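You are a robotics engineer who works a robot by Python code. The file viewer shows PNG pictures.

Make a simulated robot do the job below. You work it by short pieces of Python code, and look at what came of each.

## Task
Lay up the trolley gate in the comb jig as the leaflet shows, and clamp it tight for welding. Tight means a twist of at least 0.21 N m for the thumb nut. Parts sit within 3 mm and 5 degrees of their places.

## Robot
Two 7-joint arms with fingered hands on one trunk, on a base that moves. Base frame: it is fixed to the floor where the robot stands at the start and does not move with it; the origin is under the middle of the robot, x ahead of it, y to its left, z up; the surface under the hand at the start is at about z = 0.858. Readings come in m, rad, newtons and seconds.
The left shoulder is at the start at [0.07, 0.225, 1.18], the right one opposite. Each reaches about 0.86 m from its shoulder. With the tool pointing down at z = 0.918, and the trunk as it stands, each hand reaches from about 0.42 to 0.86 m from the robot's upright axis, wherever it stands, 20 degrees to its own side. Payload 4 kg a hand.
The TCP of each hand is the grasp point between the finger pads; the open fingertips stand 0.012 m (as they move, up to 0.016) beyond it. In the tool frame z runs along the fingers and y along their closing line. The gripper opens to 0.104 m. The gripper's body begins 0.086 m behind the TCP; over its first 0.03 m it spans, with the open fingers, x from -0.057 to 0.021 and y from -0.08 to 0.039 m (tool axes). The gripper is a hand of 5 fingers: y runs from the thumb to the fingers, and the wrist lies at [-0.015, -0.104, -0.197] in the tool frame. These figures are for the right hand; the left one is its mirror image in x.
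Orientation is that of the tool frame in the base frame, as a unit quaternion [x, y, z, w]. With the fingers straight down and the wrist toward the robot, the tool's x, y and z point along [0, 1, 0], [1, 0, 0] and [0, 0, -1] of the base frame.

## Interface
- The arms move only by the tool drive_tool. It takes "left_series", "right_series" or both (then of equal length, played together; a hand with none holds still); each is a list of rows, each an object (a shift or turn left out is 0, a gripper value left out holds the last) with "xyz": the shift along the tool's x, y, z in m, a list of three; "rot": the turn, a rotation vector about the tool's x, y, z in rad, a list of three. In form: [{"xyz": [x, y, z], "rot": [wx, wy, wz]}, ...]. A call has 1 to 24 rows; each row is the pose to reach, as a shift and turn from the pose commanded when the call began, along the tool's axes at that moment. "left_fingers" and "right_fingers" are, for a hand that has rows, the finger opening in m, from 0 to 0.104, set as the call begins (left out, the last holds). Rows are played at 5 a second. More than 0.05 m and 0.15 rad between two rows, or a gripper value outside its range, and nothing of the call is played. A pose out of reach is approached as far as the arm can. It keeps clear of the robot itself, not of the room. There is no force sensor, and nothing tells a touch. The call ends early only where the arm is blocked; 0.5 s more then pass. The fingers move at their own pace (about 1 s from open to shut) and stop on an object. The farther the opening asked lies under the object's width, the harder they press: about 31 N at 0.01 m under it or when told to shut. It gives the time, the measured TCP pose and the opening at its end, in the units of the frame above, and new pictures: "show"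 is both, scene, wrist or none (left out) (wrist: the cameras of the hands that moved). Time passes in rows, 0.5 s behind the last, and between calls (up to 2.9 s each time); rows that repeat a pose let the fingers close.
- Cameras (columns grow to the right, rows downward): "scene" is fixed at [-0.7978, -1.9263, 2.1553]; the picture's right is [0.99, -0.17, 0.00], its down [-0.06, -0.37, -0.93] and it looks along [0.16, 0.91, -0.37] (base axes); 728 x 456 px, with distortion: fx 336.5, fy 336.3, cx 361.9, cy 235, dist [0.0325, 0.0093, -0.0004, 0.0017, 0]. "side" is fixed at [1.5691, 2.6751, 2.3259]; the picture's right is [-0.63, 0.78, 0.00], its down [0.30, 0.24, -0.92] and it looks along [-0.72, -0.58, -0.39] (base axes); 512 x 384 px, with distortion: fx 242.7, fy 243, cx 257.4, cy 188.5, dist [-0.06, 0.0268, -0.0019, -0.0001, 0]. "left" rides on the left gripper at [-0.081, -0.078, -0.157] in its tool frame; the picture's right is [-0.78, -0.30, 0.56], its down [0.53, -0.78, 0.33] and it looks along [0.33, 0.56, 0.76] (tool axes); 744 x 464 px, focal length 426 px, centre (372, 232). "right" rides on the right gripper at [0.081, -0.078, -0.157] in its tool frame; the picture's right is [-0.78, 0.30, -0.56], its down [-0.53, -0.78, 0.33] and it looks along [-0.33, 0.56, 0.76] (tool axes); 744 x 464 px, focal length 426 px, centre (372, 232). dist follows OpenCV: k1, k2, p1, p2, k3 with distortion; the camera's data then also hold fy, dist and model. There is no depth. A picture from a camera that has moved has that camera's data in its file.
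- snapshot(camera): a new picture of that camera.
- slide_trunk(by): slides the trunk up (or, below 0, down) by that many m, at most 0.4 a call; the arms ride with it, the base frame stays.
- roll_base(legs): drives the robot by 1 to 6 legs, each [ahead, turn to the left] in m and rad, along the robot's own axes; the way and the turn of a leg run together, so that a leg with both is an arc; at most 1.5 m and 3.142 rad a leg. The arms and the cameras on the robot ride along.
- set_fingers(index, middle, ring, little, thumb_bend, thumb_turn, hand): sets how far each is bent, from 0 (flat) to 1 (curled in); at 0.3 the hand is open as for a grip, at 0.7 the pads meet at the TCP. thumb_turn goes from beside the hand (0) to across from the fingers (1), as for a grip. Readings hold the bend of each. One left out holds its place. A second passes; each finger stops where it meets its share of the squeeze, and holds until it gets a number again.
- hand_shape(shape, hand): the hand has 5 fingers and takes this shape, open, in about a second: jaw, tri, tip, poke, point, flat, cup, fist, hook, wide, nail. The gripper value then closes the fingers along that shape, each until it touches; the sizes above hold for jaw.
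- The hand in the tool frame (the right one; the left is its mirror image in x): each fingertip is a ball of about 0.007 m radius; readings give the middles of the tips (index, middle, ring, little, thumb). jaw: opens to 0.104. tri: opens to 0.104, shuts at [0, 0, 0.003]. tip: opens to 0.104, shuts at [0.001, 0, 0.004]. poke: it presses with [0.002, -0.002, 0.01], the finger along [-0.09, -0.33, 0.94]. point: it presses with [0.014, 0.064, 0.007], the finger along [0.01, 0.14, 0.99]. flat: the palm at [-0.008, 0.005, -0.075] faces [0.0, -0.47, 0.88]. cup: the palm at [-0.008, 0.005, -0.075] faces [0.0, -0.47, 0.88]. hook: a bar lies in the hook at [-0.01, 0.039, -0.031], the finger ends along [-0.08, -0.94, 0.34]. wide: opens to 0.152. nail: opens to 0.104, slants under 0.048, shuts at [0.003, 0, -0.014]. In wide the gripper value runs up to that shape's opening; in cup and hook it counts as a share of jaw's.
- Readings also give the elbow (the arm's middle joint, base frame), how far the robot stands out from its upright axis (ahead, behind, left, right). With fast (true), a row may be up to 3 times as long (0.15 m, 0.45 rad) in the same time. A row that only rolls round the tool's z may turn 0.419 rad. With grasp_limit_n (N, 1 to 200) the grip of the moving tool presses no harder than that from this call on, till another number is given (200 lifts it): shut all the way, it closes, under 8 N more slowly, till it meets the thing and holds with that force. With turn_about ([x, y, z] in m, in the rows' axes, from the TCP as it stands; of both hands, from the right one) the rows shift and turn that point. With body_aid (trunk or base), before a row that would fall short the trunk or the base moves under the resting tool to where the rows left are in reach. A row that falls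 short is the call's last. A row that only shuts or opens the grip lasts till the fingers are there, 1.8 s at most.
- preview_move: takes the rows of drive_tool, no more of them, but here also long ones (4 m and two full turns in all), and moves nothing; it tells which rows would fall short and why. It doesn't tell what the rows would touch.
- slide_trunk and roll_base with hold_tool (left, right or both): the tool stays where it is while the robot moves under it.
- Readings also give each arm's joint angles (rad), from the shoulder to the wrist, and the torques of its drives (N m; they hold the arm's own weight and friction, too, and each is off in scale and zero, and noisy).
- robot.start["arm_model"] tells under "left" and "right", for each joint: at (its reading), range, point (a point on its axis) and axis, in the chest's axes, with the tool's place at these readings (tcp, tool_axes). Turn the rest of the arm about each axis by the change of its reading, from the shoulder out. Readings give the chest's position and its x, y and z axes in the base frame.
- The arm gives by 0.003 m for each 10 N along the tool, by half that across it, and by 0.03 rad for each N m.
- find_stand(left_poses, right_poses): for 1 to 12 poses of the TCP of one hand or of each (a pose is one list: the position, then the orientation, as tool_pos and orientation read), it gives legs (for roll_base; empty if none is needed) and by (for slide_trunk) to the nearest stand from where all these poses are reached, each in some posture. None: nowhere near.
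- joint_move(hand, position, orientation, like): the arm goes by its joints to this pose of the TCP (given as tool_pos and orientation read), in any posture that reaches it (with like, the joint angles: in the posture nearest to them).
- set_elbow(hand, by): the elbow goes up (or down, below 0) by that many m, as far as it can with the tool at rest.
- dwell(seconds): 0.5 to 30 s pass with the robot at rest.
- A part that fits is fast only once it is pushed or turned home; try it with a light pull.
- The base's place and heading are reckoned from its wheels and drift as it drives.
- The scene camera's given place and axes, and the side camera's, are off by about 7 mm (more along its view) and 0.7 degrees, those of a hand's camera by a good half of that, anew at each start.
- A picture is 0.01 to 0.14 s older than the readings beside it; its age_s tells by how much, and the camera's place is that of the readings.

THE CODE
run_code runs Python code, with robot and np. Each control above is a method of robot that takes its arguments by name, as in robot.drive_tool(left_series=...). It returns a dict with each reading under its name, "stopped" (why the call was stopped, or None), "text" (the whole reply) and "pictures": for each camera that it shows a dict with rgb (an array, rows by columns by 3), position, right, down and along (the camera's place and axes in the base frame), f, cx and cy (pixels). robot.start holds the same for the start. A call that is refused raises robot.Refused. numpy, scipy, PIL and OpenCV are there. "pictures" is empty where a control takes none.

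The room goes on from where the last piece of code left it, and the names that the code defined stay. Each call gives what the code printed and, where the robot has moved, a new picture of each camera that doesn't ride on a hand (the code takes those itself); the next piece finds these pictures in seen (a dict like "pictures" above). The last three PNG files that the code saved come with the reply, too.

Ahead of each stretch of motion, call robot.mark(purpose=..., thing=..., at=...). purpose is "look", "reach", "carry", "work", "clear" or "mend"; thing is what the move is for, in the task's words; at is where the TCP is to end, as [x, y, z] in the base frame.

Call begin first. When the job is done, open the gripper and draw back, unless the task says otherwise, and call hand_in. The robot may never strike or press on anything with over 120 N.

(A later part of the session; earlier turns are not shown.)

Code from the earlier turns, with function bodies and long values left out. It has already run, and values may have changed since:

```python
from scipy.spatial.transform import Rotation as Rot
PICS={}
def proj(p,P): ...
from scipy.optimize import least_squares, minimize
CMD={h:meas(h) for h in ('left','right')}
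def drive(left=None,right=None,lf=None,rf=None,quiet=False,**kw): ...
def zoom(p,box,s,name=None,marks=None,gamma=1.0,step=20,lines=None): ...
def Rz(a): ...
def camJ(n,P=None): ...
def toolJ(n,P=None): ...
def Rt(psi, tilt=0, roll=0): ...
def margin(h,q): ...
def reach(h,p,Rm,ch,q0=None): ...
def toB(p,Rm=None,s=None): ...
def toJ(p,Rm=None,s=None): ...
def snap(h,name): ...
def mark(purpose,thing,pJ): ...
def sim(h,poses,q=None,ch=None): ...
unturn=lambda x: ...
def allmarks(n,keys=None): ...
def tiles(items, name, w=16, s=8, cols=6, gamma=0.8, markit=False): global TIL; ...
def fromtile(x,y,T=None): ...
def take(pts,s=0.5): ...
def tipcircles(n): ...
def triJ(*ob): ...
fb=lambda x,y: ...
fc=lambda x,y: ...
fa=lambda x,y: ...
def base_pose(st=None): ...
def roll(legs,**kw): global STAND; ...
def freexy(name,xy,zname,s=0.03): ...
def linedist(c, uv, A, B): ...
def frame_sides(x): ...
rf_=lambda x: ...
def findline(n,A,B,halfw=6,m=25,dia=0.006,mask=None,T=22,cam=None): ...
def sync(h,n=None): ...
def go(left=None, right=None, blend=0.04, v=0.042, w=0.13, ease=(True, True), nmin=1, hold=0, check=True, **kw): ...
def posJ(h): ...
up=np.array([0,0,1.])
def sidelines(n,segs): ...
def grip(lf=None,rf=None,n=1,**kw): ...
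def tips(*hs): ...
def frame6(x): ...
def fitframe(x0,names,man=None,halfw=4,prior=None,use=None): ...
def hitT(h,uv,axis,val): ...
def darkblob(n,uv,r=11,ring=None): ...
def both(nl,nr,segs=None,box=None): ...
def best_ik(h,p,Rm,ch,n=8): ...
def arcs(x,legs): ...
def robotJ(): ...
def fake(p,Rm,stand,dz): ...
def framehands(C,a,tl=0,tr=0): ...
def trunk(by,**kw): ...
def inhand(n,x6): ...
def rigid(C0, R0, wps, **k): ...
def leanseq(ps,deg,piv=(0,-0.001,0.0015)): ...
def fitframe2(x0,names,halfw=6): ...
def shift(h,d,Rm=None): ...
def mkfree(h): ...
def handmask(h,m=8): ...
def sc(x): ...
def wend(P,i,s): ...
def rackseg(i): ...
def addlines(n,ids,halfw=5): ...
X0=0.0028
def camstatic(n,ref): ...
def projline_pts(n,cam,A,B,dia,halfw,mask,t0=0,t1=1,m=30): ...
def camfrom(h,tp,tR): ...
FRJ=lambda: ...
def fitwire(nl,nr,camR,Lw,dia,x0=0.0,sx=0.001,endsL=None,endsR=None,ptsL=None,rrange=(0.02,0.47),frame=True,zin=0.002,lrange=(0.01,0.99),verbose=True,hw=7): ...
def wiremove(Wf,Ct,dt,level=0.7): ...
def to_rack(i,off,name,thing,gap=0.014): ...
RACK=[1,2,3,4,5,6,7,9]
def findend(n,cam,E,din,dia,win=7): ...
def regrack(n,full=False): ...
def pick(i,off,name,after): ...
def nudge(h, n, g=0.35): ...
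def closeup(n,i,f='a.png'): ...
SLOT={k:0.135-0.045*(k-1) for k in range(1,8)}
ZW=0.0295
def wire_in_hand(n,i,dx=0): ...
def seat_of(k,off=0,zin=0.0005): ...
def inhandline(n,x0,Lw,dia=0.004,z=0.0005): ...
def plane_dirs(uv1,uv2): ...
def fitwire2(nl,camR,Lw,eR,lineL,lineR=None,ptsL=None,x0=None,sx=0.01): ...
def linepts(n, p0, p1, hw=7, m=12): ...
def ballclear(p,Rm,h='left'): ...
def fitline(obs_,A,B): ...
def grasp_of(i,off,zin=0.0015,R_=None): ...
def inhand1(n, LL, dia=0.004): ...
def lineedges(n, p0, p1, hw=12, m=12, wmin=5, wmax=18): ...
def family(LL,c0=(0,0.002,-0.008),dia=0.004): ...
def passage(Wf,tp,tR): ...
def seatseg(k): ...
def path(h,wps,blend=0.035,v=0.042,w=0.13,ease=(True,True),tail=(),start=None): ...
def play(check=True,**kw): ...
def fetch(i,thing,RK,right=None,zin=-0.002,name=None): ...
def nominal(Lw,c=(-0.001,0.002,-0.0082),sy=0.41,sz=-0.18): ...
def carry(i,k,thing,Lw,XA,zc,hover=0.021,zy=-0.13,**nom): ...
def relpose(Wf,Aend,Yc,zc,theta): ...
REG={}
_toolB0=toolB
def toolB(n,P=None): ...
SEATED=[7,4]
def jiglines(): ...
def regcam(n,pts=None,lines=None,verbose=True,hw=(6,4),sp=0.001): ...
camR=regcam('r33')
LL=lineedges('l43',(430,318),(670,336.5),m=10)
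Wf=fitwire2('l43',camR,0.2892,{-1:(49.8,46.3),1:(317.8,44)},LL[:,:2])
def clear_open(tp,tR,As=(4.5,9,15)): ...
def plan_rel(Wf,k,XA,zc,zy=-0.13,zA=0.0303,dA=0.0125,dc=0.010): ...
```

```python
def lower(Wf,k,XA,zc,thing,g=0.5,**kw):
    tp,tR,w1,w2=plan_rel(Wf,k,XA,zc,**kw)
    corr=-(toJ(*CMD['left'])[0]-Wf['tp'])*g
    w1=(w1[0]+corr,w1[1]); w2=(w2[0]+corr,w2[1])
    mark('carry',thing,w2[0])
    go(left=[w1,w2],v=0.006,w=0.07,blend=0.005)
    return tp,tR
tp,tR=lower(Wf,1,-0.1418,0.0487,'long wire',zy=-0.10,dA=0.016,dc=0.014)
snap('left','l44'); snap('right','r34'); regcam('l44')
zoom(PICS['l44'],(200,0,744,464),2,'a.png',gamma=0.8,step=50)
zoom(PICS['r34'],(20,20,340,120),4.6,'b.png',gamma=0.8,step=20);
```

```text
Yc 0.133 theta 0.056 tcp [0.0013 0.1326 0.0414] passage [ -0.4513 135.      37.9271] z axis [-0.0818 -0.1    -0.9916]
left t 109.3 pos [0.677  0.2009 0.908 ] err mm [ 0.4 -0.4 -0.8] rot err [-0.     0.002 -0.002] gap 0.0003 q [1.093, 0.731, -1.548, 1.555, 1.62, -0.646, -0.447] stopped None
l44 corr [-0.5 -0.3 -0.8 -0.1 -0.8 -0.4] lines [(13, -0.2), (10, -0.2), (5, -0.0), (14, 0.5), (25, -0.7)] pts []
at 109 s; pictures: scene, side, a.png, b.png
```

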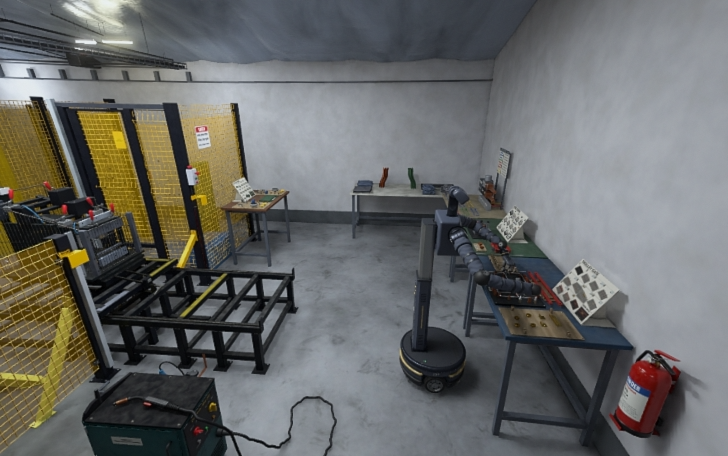

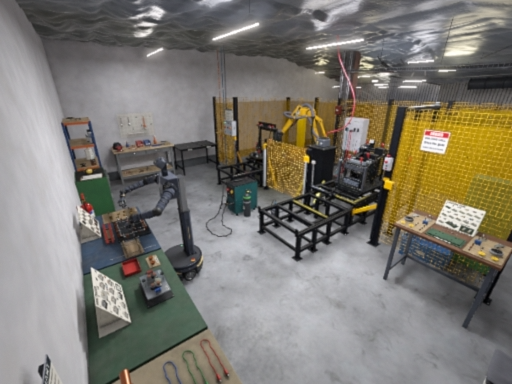

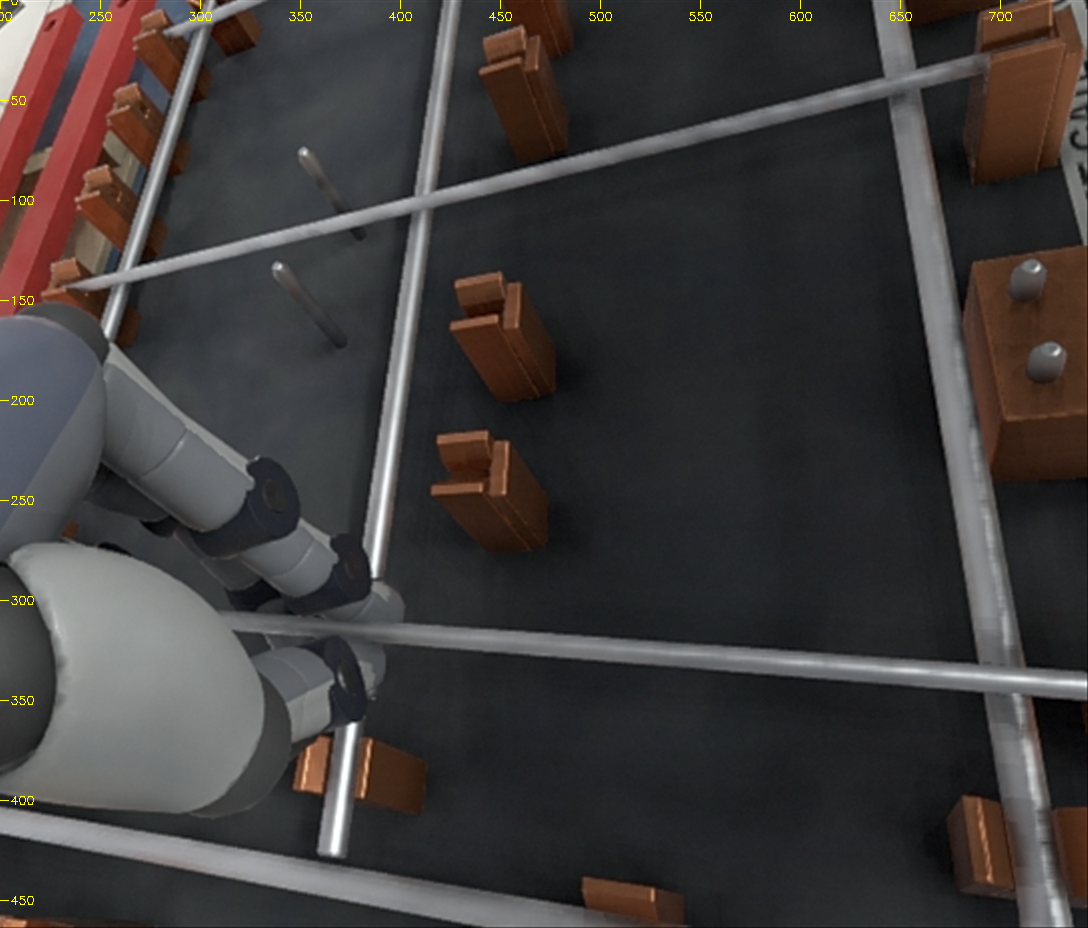

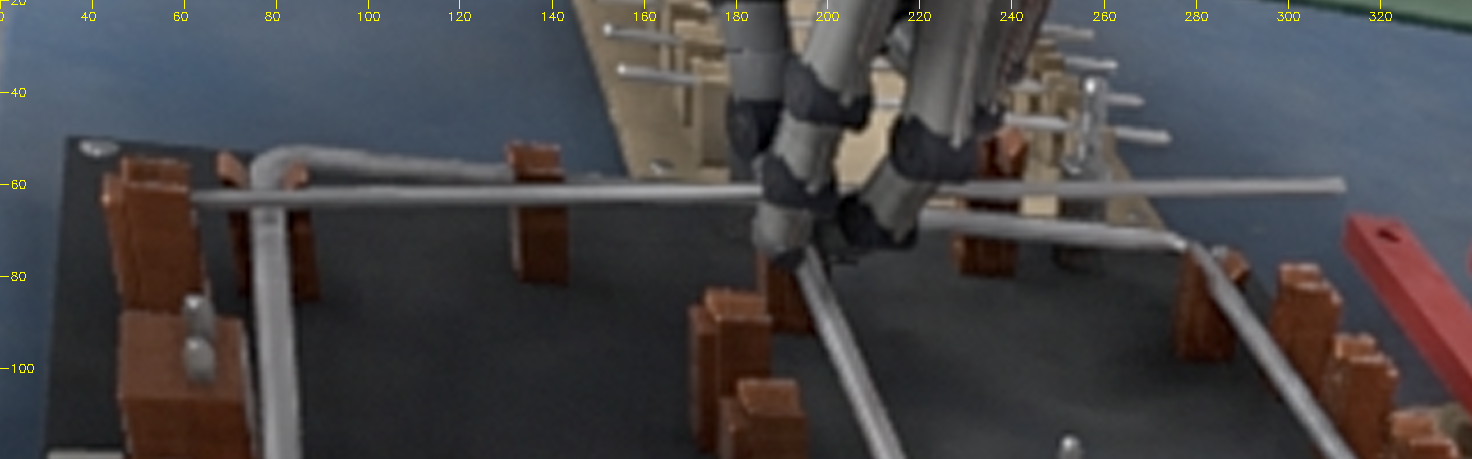

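```python
LL=lineedges('l44',(430,318),(670,336.5),m=10)
LR=linepts('r34',(90,62.7),(125,62.3),hw=4,m=4)
Wp=Wf
Wf=fitwire2('l44',camR,0.2892,{1:(311.8,60.2)},LL[:,:2],lineR=LR[:,:2])
print(Wf['tp'], tp); print('passage',passage(Wf,Wf['tp'],Wf['tR'])*1000); print(clear_open(Wf['tp'],Wf['tR']))
```

```text
cost 2.5 in hand [   0.2    0.5   -7.9  581.2 -239. ] A [-141.5  135.8   30.8] B [145.4 129.9  66.8] C [  2.  132.8  48.8]
[0.0009 0.1324 0.0409] [0.0013 0.1326 0.0414]
passage [ -0.8447 134.7803  37.4885]
[[ 6.1  3.9  4.1 20.3 11.7  8.9]
 [ 5.4  5.3  4.8 24.3 15.7  5. ]
 [ 4.7  7.4  6.  29.8 21.2  0.7]]
at 109 s; pictures: none, as the robot has not moved
```

```python
mark('clear','long wire',toJ(*CMD['left'])[0])
grip(lf=0.014); tips('left')
snap('left','l45'); snap('right','r35')
zoom(PICS['l45'],(200,0,744,464),2,'a.png',gamma=0.8,step=50,lines=[proj(camJ('l45'),np.array(seatseg(1)))])
zoom(PICS['r35'],(20,20,340,120),4.6,'b.png',gamma=0.8,step=20,marks=[proj(camR,s) for s in seatseg(1)]);
```

```text
left t 110.5 pos [0.6742 0.2013 0.908 ] err mm [-2.4 -0.  -0.8] rot err [-0.     0.002 -0.002] gap 0.0122 q [1.091, 0.733, -1.55, 1.559, 1.618, -0.646, -0.443] stopped None
left 0.0122 [[-8.5, 13.8, 3.7], [7.5, 14.7, 4.2], [0.7, -15.1, 3.0]] [0.64, 0.64, 0.96, 0.97, 0.66, 1.0]
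at 111 s; pictures: scene, side, a.png, b.png
```

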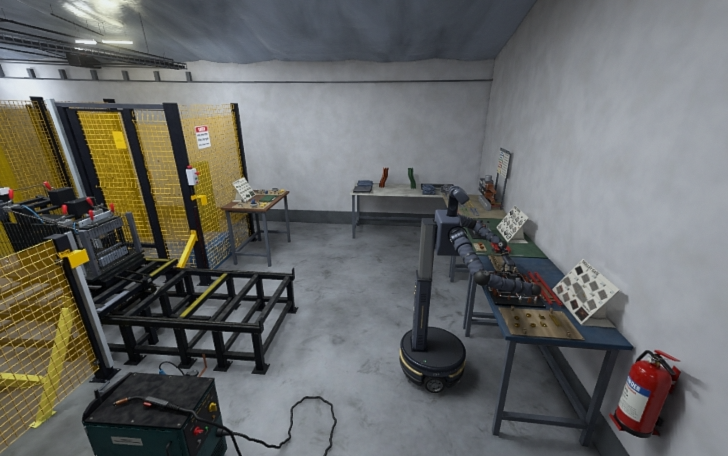

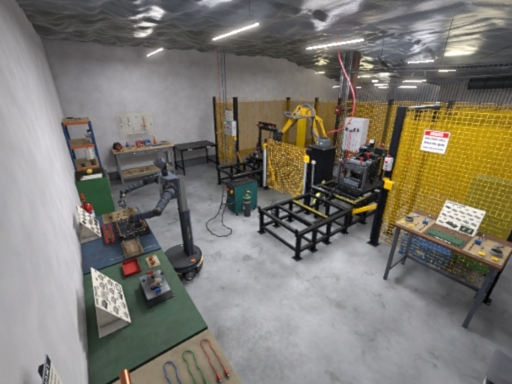

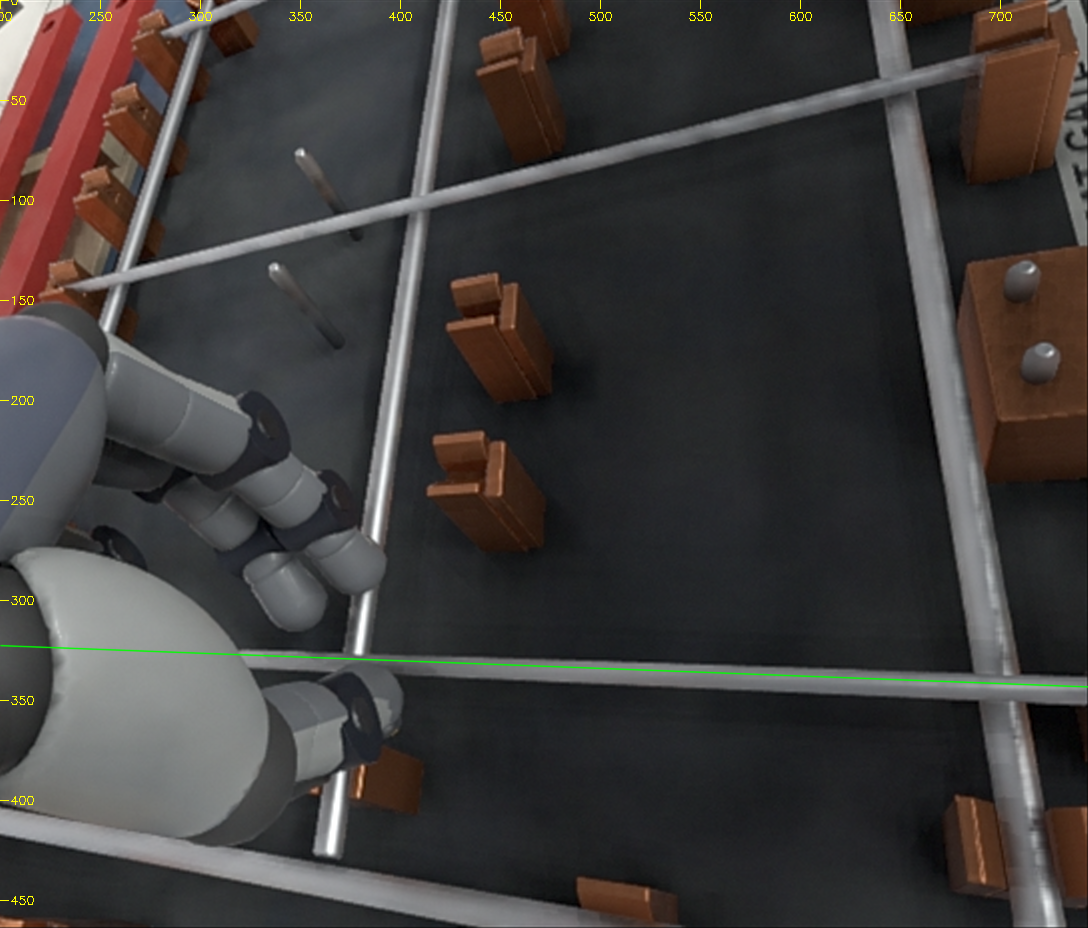

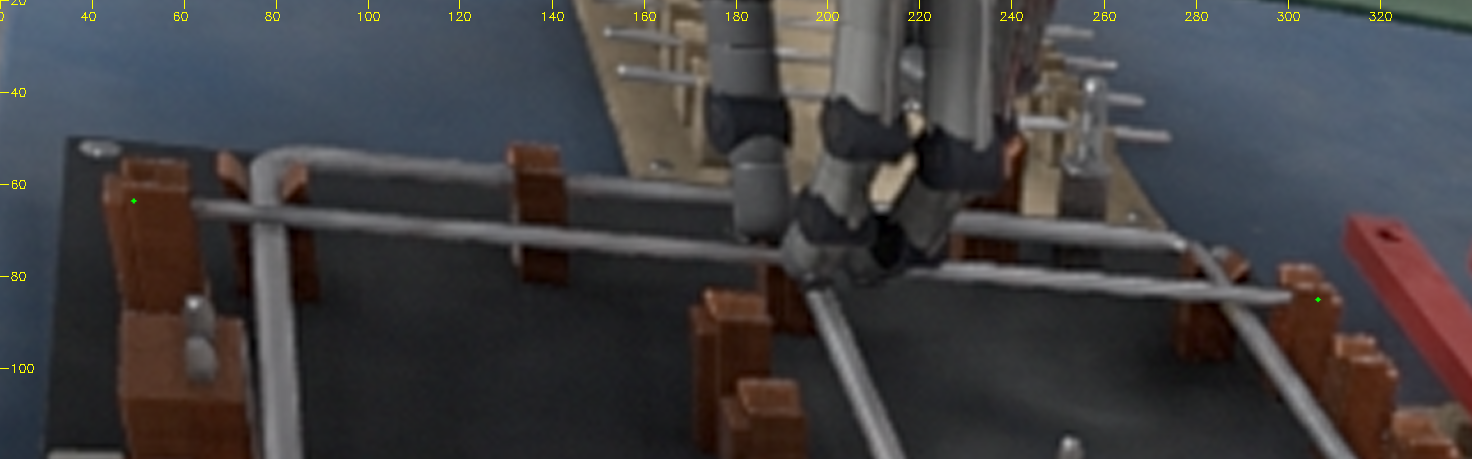

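```python
SEATED.append(1)
RK=Rz(0.12)@Rt(-90,-1)
def fetch(i,thing,RK,pre=(),zin=0.0,name=None,off=0,lf=None):
    g=grasp_of(i,off,zin=zin,R_=RK); mark('reach',thing,g)
    p,Rm=toJ(*CMD['left']); ps=[toB(*w) for w in pre]
    if len(pre): p,Rm=pre[-1]
    ps+=path('left',[(np.r_[p[:2],0.10],Rm),(g+[0,-0.015,0.08],RK),(g+0.022*up,RK)],tail=[(g+z*up,RK) for z in (0.012,0.004,0)],start=ps[-1] if ps else None)
    play(left=ps,lf=lf)
    snap('left',name); print(len(ps),'rows; wire in hand',wire_in_hand(name,i))
    zoom(PICS[name],(100,0,744,464),2,'a.png',lines=sidelines(name,[rackseg(j) for j in RACK]),gamma=0.8,step=50)
nudge('left','l44',0.3)
fetch(4,'short wire',RK,name='l46',lf=0.0108); tips('left')
```

```text
left t 113.6 pos [0.801  0.4269 0.8843] err mm [0.7 0.3 2.1] rot err [-0.004 -0.003  0.003] gap 0.0095 q [1.075, 0.709, -1.332, 0.714, 2.059, -1.25, -1.716] stopped None
13 rows; wire in hand [-0.3208 -0.161   1.5746]
left 0.0095 [[-8.4, 11.3, 4.5], [8.8, 11.3, 3.5], [-0.6, -14.1, 2.9]] [0.66, 0.67, 0.95, 0.96, 0.66, 1.0]
at 114 s; pictures: scene, side, a.png
```

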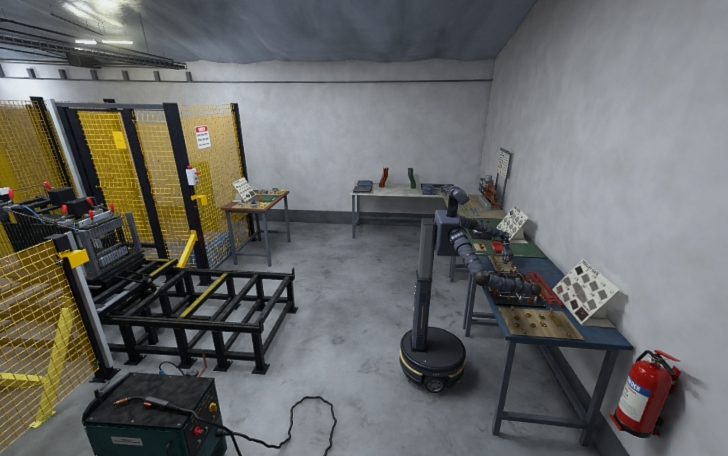

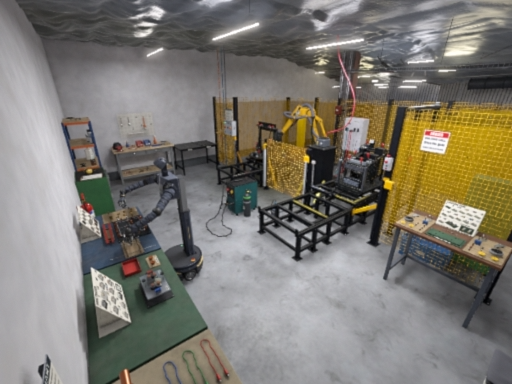

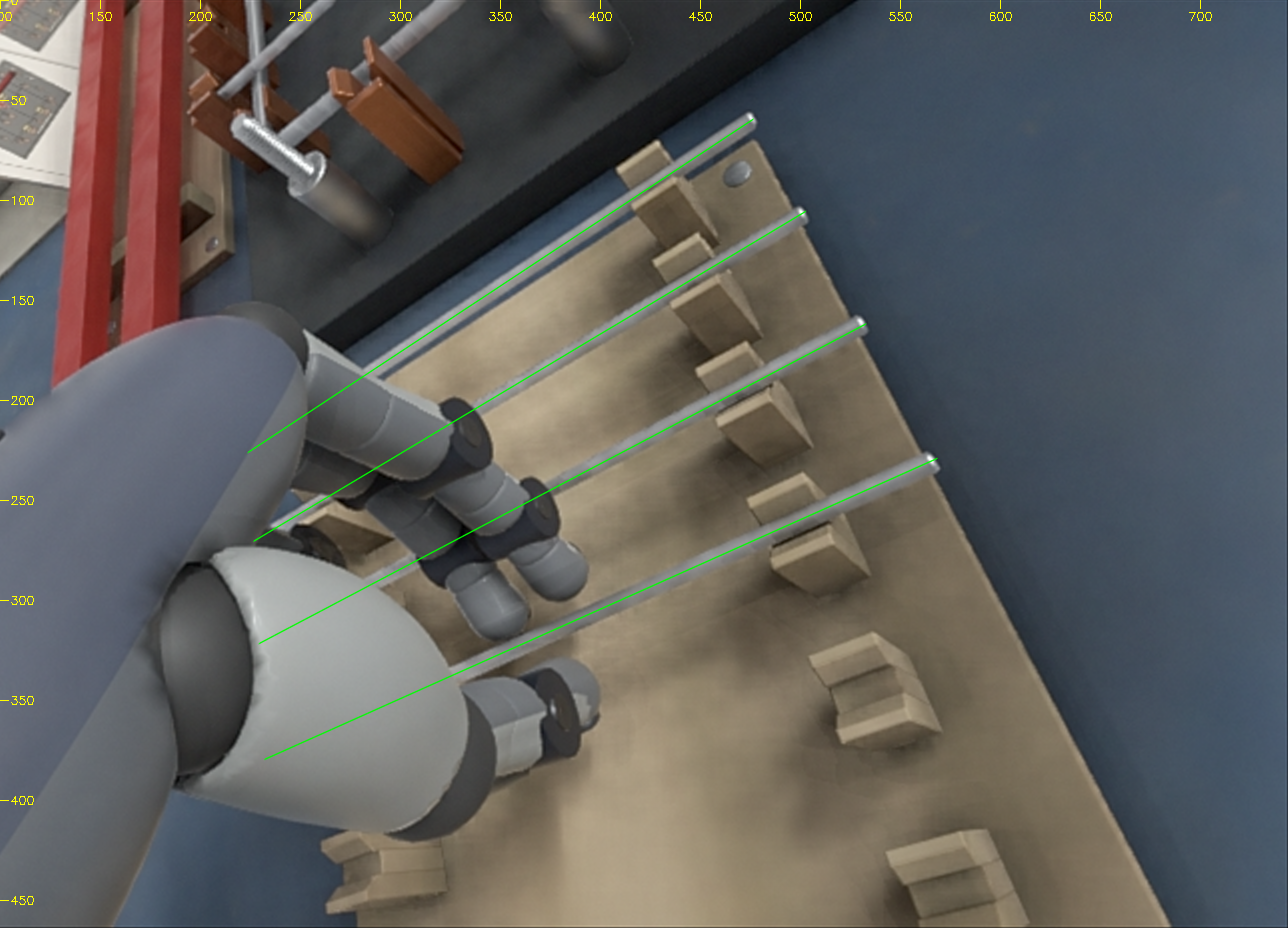

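```python
def plan_flat(Wf,k,XC=0.0600,z=0.031,zy=-0.05,pitch=0.0):
    from scipy.optimize import fsolve
    L=np.linalg.norm(Wf['B']-Wf['A'])/2; Aend=np.array([XC-L,SLOT[k],z-pitch*L])
    th=fsolve(lambda u:relpose(Wf,Aend,SLOT[k],z,u[0])[1][1,2]-zy,[0.0])[0]
    return relpose(Wf,Aend,SLOT[k],z,th)
def carry2(i,k,hover=0.026,zy=-0.05,lift=0.07):
    grip(lf=0,grasp_limit_n=5,quiet=True); tips('left'); RACK.remove(i)
    Wn=nominal(0.1746,c=(-0.0005,0.0012,-0.0078),sy=0.46,sz=-0.2)
    tp,tR,p2,Rh=plan_flat(Wn,k,zy=zy)
    p,Rm=toJ(*CMD['left']); tgt=p2+hover*up
    mark('carry','short wire',tgt)
    Rl=Rz(0.27)@Rm
    ps=path('left',[(np.r_[p[:2],0.105],Rl),(np.r_[tgt[0],tgt[1]+0.02,0.098],Rh),(tgt+0.012*up,Rh)],v=0.038,w=0.11,tail=[(tgt+z*up,Rh) for z in (0.004,0)])
    play(left=ps); tips('left')
def look2(nl,nr,box=(140,40,440,220)):
    snap('left',nl); snap('right',nr); regcam(nl)
    zoom(PICS[nl],(280,120,744,464),3,'a.png',gamma=0.8,step=20)
    zoom(PICS[nr],box,5,'b.png',gamma=0.8,step=20)
carry2(4,6)
look2('l47','r36')
```

```text
left 0.0 [[-7.6, 4.9, 4.6], [8.0, 3.1, 4.4], [0.3, -4.0, 2.6]] [0.7, 0.71, 0.98, 0.99, 0.7, 1.0]
left t 119.1 pos [ 0.6741 -0.0275  0.916 ] err mm [-0.2  0.2  0.2] rot err [-0.001 -0.002  0.004] gap 0.0 q [1.183, 0.009, -1.555, 0.873, 1.682, -0.806, -0.424] stopped None
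left 0.0 [[-8.7, 3.7, 3.7], [8.0, 3.1, 4.4], [0.3, -4.0, 2.6]] [0.71, 0.71, 1.0, 1.0, 0.7, 1.0]
l47 corr [-1.1 -1.2 -1.1  0.5  0.2  0.4] lines [(23, -0.2), (9, 0.0), (15, -1.5)] pts []
at 119 s; pictures: scene, side, a.png, b.png
```

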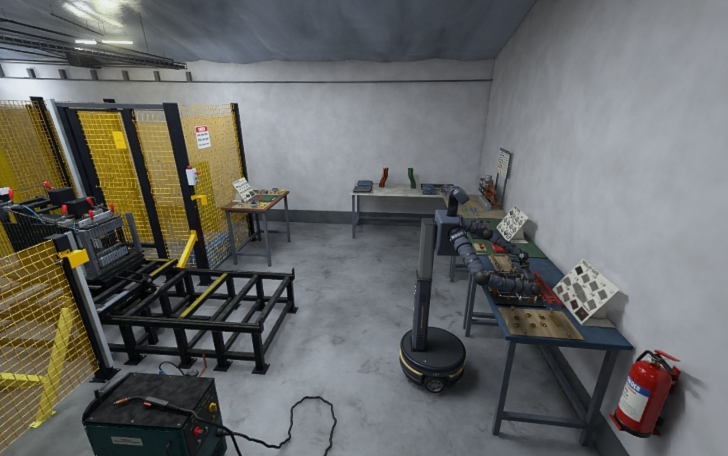

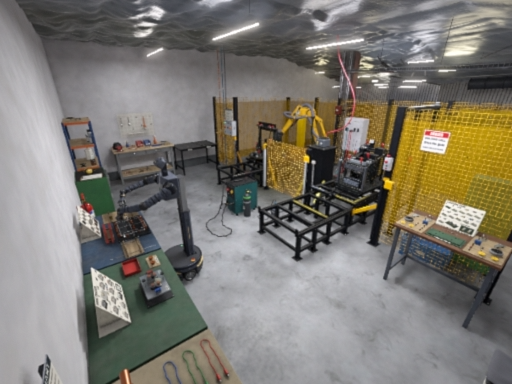

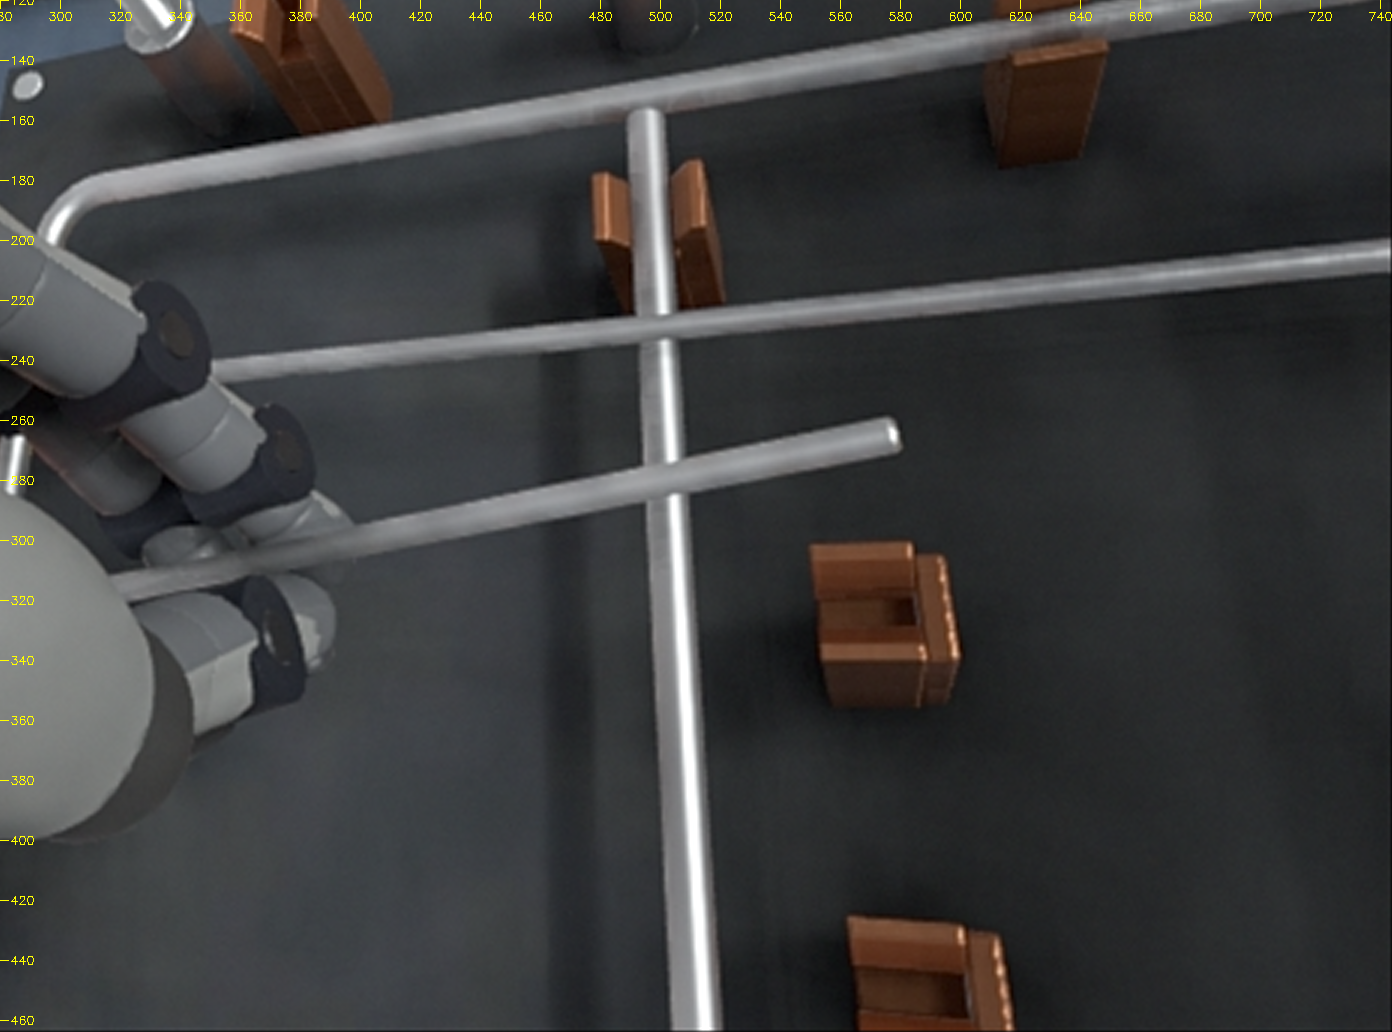

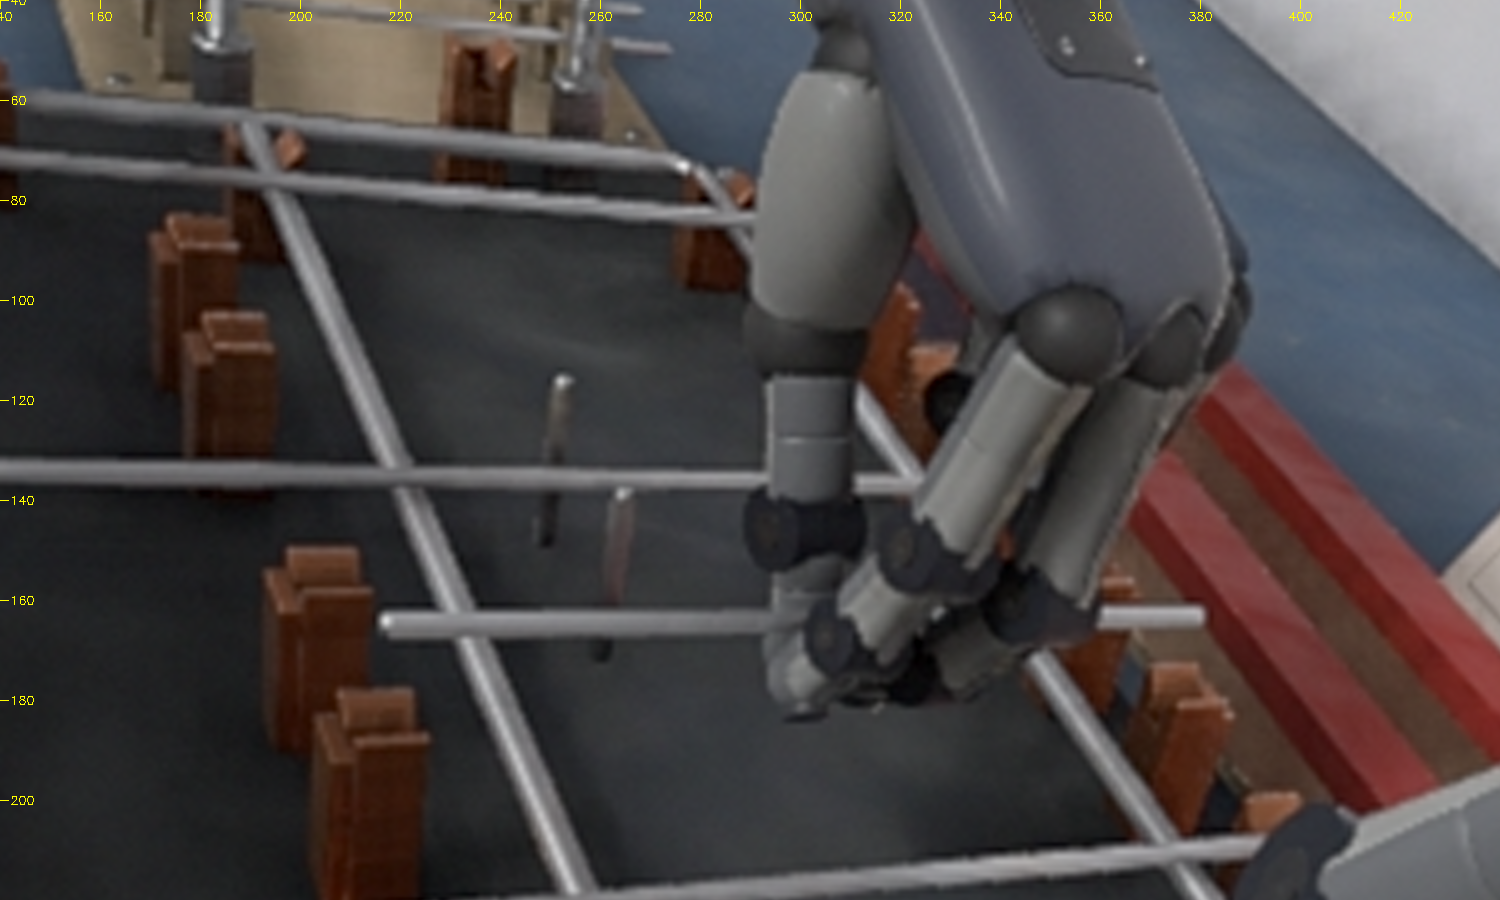

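```python
def fit3(nl,eL,eR,lineL,lineR=None,Lw=0.1746,camR_=None):
    cR=camR_ or camR; tp0,tR0=toolJ(nl)
    def model(x):
        tR=Rot.from_rotvec(x[3:6]).as_matrix()@tR0; tp=tp0+x[:3]
        C=tp+tR@x[6:9]; d=tR@np.array([1,x[9],x[10]]); d/=np.linalg.norm(d)
        return tp,tR,C-d*Lw/2,C+d*Lw/2
    xp=np.r_[np.zeros(6),0,0.001,-0.0078,0.4,-0.2]; sg=np.r_[[0.0005]*3,[0.0012]*3,0.005,0.003,0.003,0.3,0.3]
    def rr(x):
        tp,tR,A,B=model(x); cl=camfrom('left',tp,tR); e=[(x-xp)/sg,linedist(cl,np.array(lineL,float),A,B)/0.7*np.sqrt(3/len(lineL))]
        for k_,uv in eR.items(): e.append((proj(cR,A if k_<0 else B)-uv)/0.6)
        if eL is not None: e.append((proj(cl,A)-eL)/0.8)
        if lineR is not None: e.append(linedist(cR,np.array(lineR,float),A,B)/0.6*np.sqrt(2/len(lineR)))
        return np.concatenate(e)
    s=least_squares(rr,xp,x_scale=sg); tp,tR,A,B=model(s.x)
    print('cost',round(s.cost,1),'in hand',(s.x[6:]*1000).round(1),'A',(A*1000).round(1),'B',(B*1000).round(1),'C',((A+B)*500).round(1),'cmd-meas',((toJ(*CMD['left'])[0]-tp)*1000).round(1))
    return dict(tp=tp,tR=tR,A=A,B=B,x=s.x)
def forkmarks(c,ks):
    return [proj(c,np.array([x,SLOT[k]+y,0.0375])) for k in ks for x in (-0.029,-0.017) for y in (-0.006,0.006)]
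LL=lineedges('l47',(410,295.5),(565,267),m=10)
Wf=fit3('l47',(578.3,264.5),{-1:(217,165.3),1:(380,163.3)},LL[:,:2])
cl=camfrom('left',Wf['tp'],Wf['tR'])
zoom(PICS['l47'],(500,240,660,464),5,'a.png',gamma=0.8,step=20,marks=forkmarks(cl,(5,6))+[proj(cl,Wf['A'])])
zoom(PICS['r36'],(180,140,400,210),7,'b.png',gamma=0.8,step=20,marks=forkmarks(camR,(5,6))+[proj(camR,Wf['A']),proj(camR,Wf['B'])]);
```

```text
cost 0.9 in hand [ -0.2   2.5  -7.8 320.4 -93.8] A [ -26.6 -102.3   64. ] B [146.  -81.4  47.9] C [ 59.7 -91.8  55.9] cmd-meas [1.  0.8 1. ]
at 119 s; pictures: a.png, b.png
```

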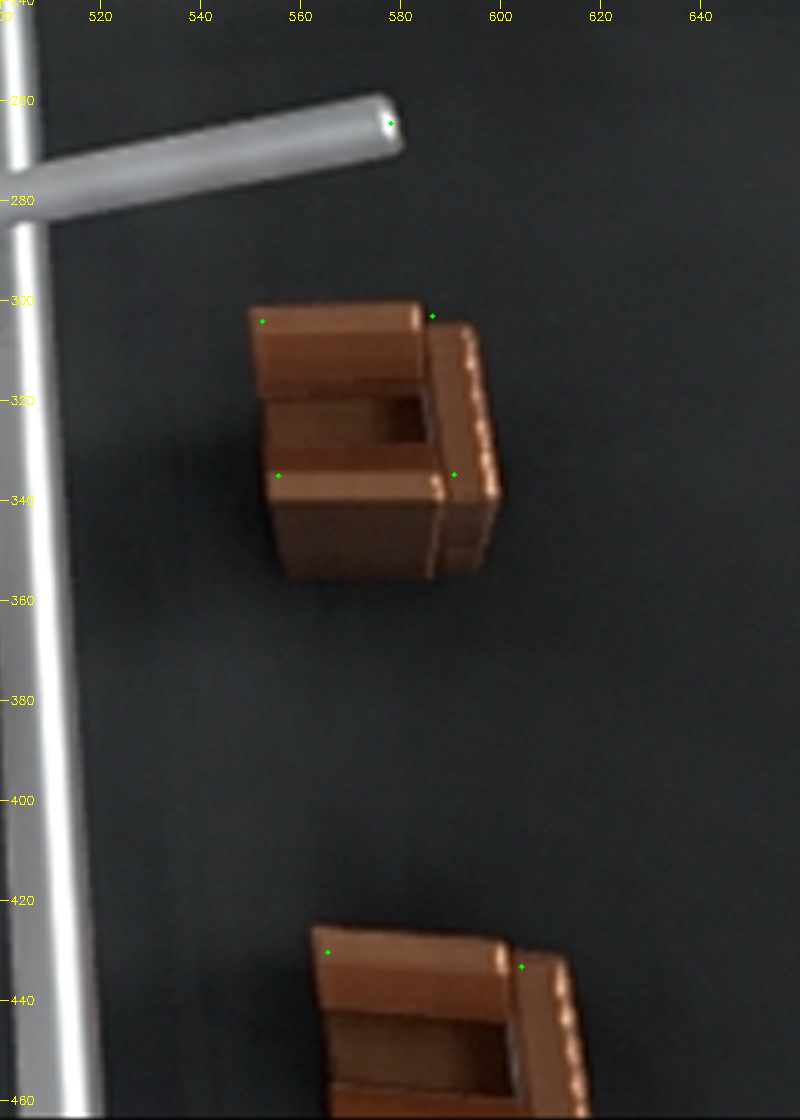

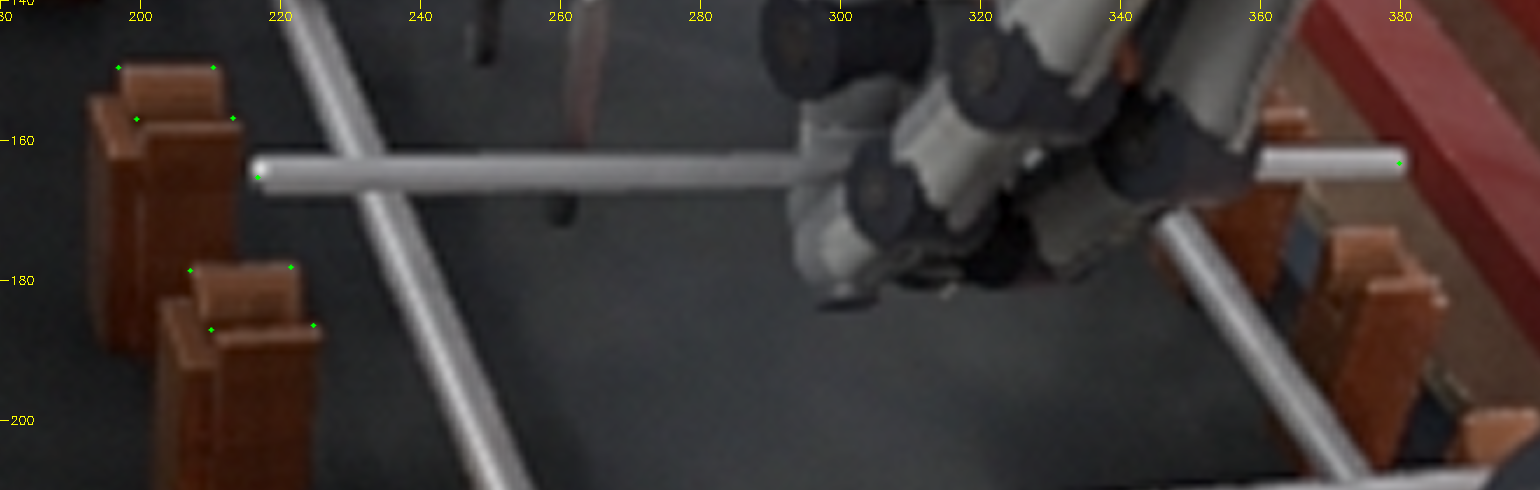

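```python
def lower2(Wf,k,g=0.5,XC=0.0606,z=0.031,zy=-0.05):
    tp,tR,p2,R2=plan_flat(Wf,k,XC=XC,z=z,zy=zy)
    p2=p2-(toJ(*CMD['left'])[0]-Wf['tp'])*g
    mark('carry','short wire',p2)
    ps=path('left',[(p2+0.014*up,R2)],v=0.006,w=0.06,tail=[(p2+z_*up,R2) for z_ in (0.008,0.003,0)])
    play(left=ps); return tp,tR
tp,tR=lower2(Wf,6)
look2('l48','r37')
```

```text
left t 120.8 pos [ 0.6765 -0.026   0.8903] err mm [0.6 0.6 0.2] rot err [ 0.    -0.001 -0.003] gap 0.0 q [1.131, -0.005, -1.543, 0.813, 1.728, -0.768, -0.675] stopped None
l48 corr [-0.6 -0.7 -1.2  0.7  0.3  0.4] lines [(23, -0.4), (10, -0.1), (15, -2.0)] pts []
at 121 s; pictures: scene, side, a.png, b.png
```

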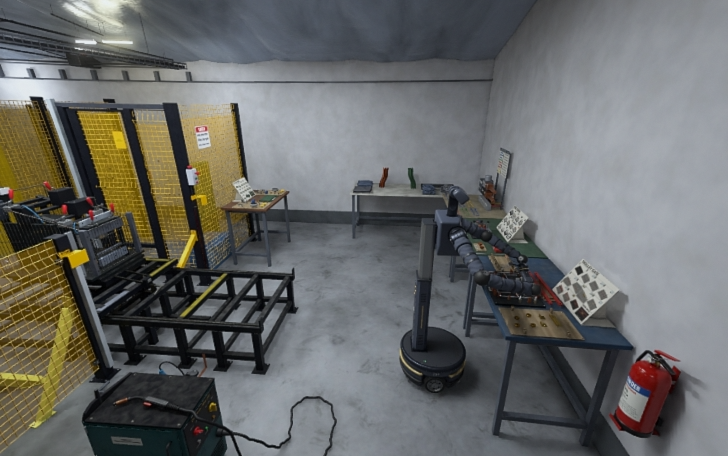

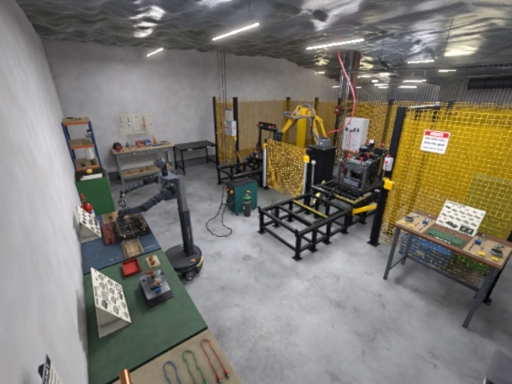

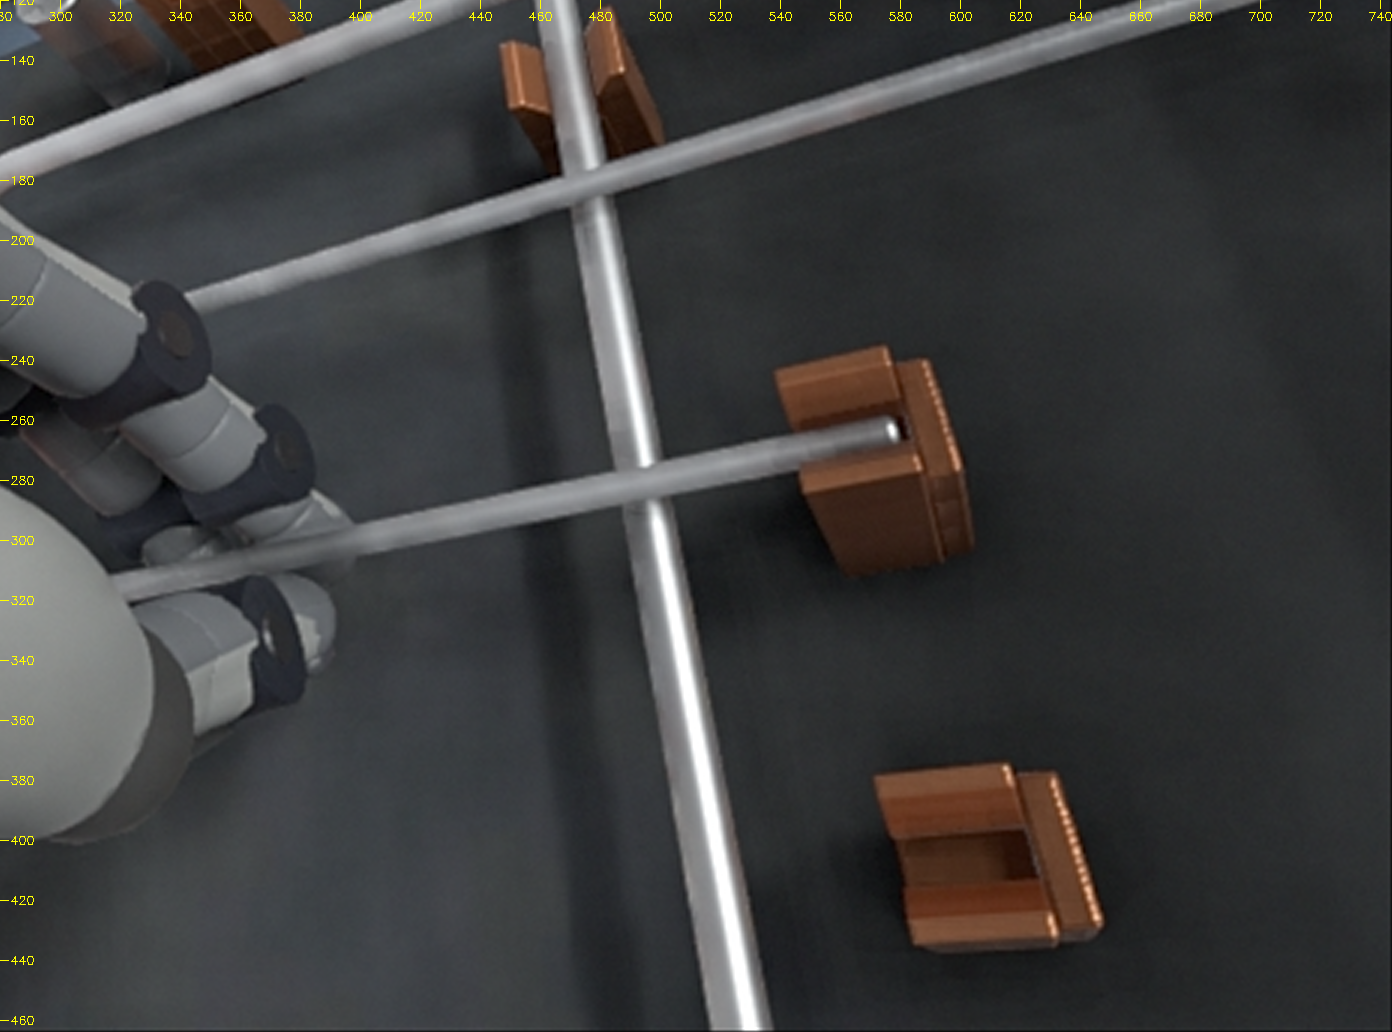

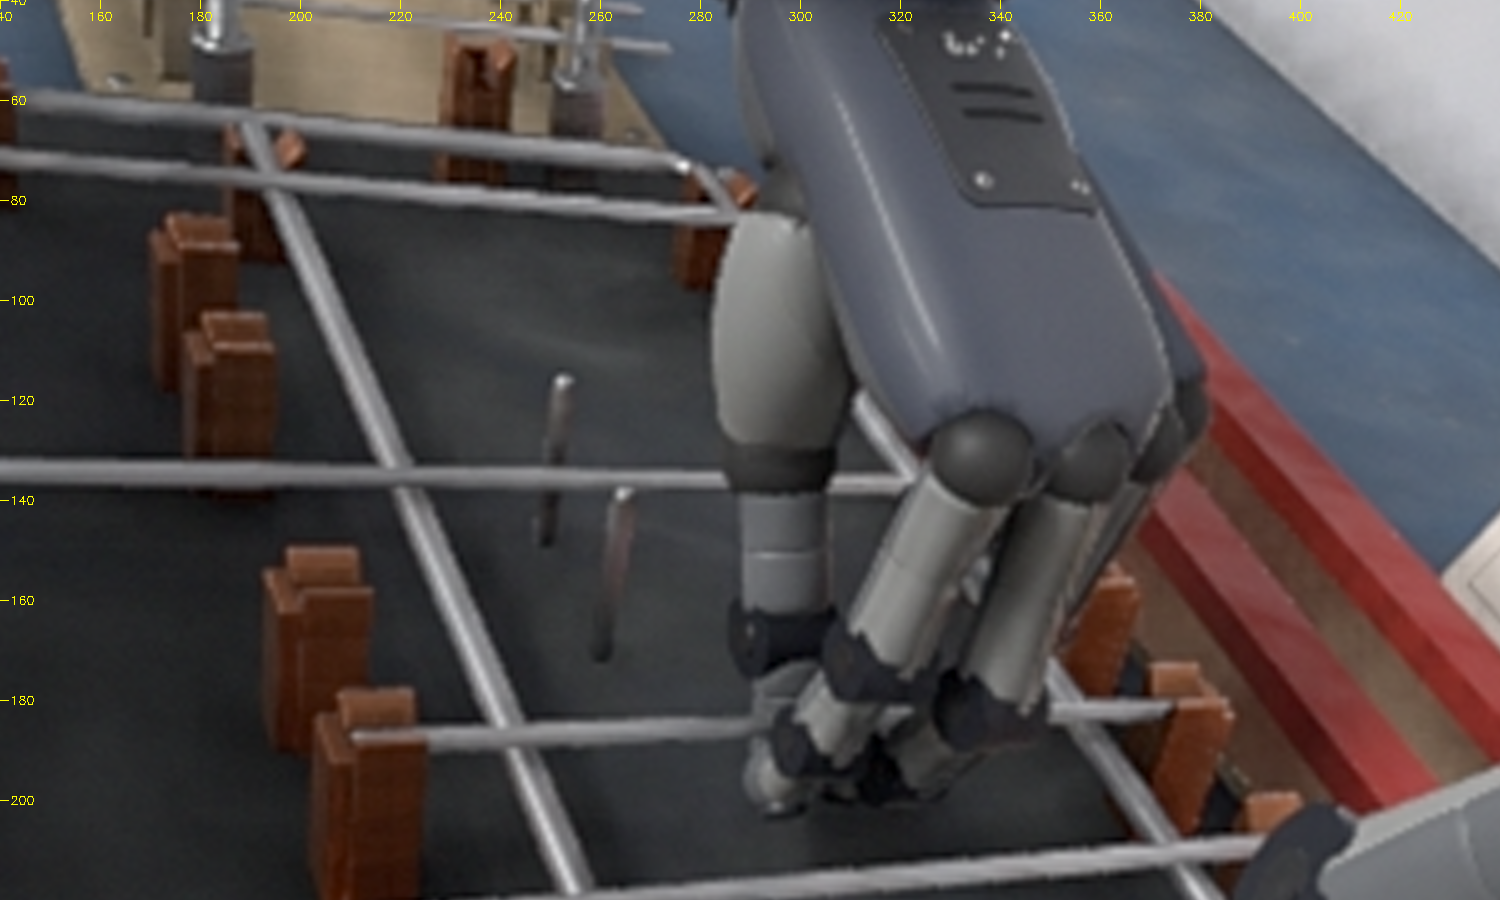

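```python
def release2(Wf,k,nl,gap=0.016):
    tp,tR=toolJ(nl); pa=passage(Wf,tp,tR); dy=SLOT[k]-pa[1]; dz=ZW-pa[2]
    p,Rm=toJ(*CMD['left']); print('shift',dy,dz)
    mark('clear','short wire',p+[0,dy,0.045])
    ps=[CMD['left']]+[toB(p+d,Rm) for d in ([0,dy*0.7,dz*0.4],[0,dy,dz*1.2],[0,dy,0.028],[0,dy,0.045])]
    drive(left=ps,lf=gap)
release2(Wf,6,'l48')
snap('left','l49'); snap('right','r38'); SEATED.append(6); regcam('l49')
def showseat(nl,nr,k):
    zoom(PICS[nl],(280,120,744,464),2.5,'a.png',gamma=0.8,step=20,lines=[proj(camJ(nl),np.array(seatseg(k)))])
    zoom(PICS[nr],(140,40,440,220),4,'b.png',gamma=0.8,step=20,marks=[proj(camR,s) for s in seatseg(k)])
showseat('l49','r38',6)
```

```text
shift -0.004003887493513186 0.010213018010523999
left t 122.9 pos [ 0.6751 -0.0312  0.9372] err mm [ 0.2 -0.8  2.1] rot err [ 0.    -0.003 -0.003] gap 0.0152 q [1.206, 0.037, -1.539, 0.941, 1.688, -0.808, -0.543] stopped None
l49 corr [-0.5 -1.4 -1.6  0.5  0.1  0.4] lines [(22, -0.3), (9, 0.1), (15, -1.0), (10, -0.3)] pts []
at 123 s; pictures: scene, side, a.png, b.png
```

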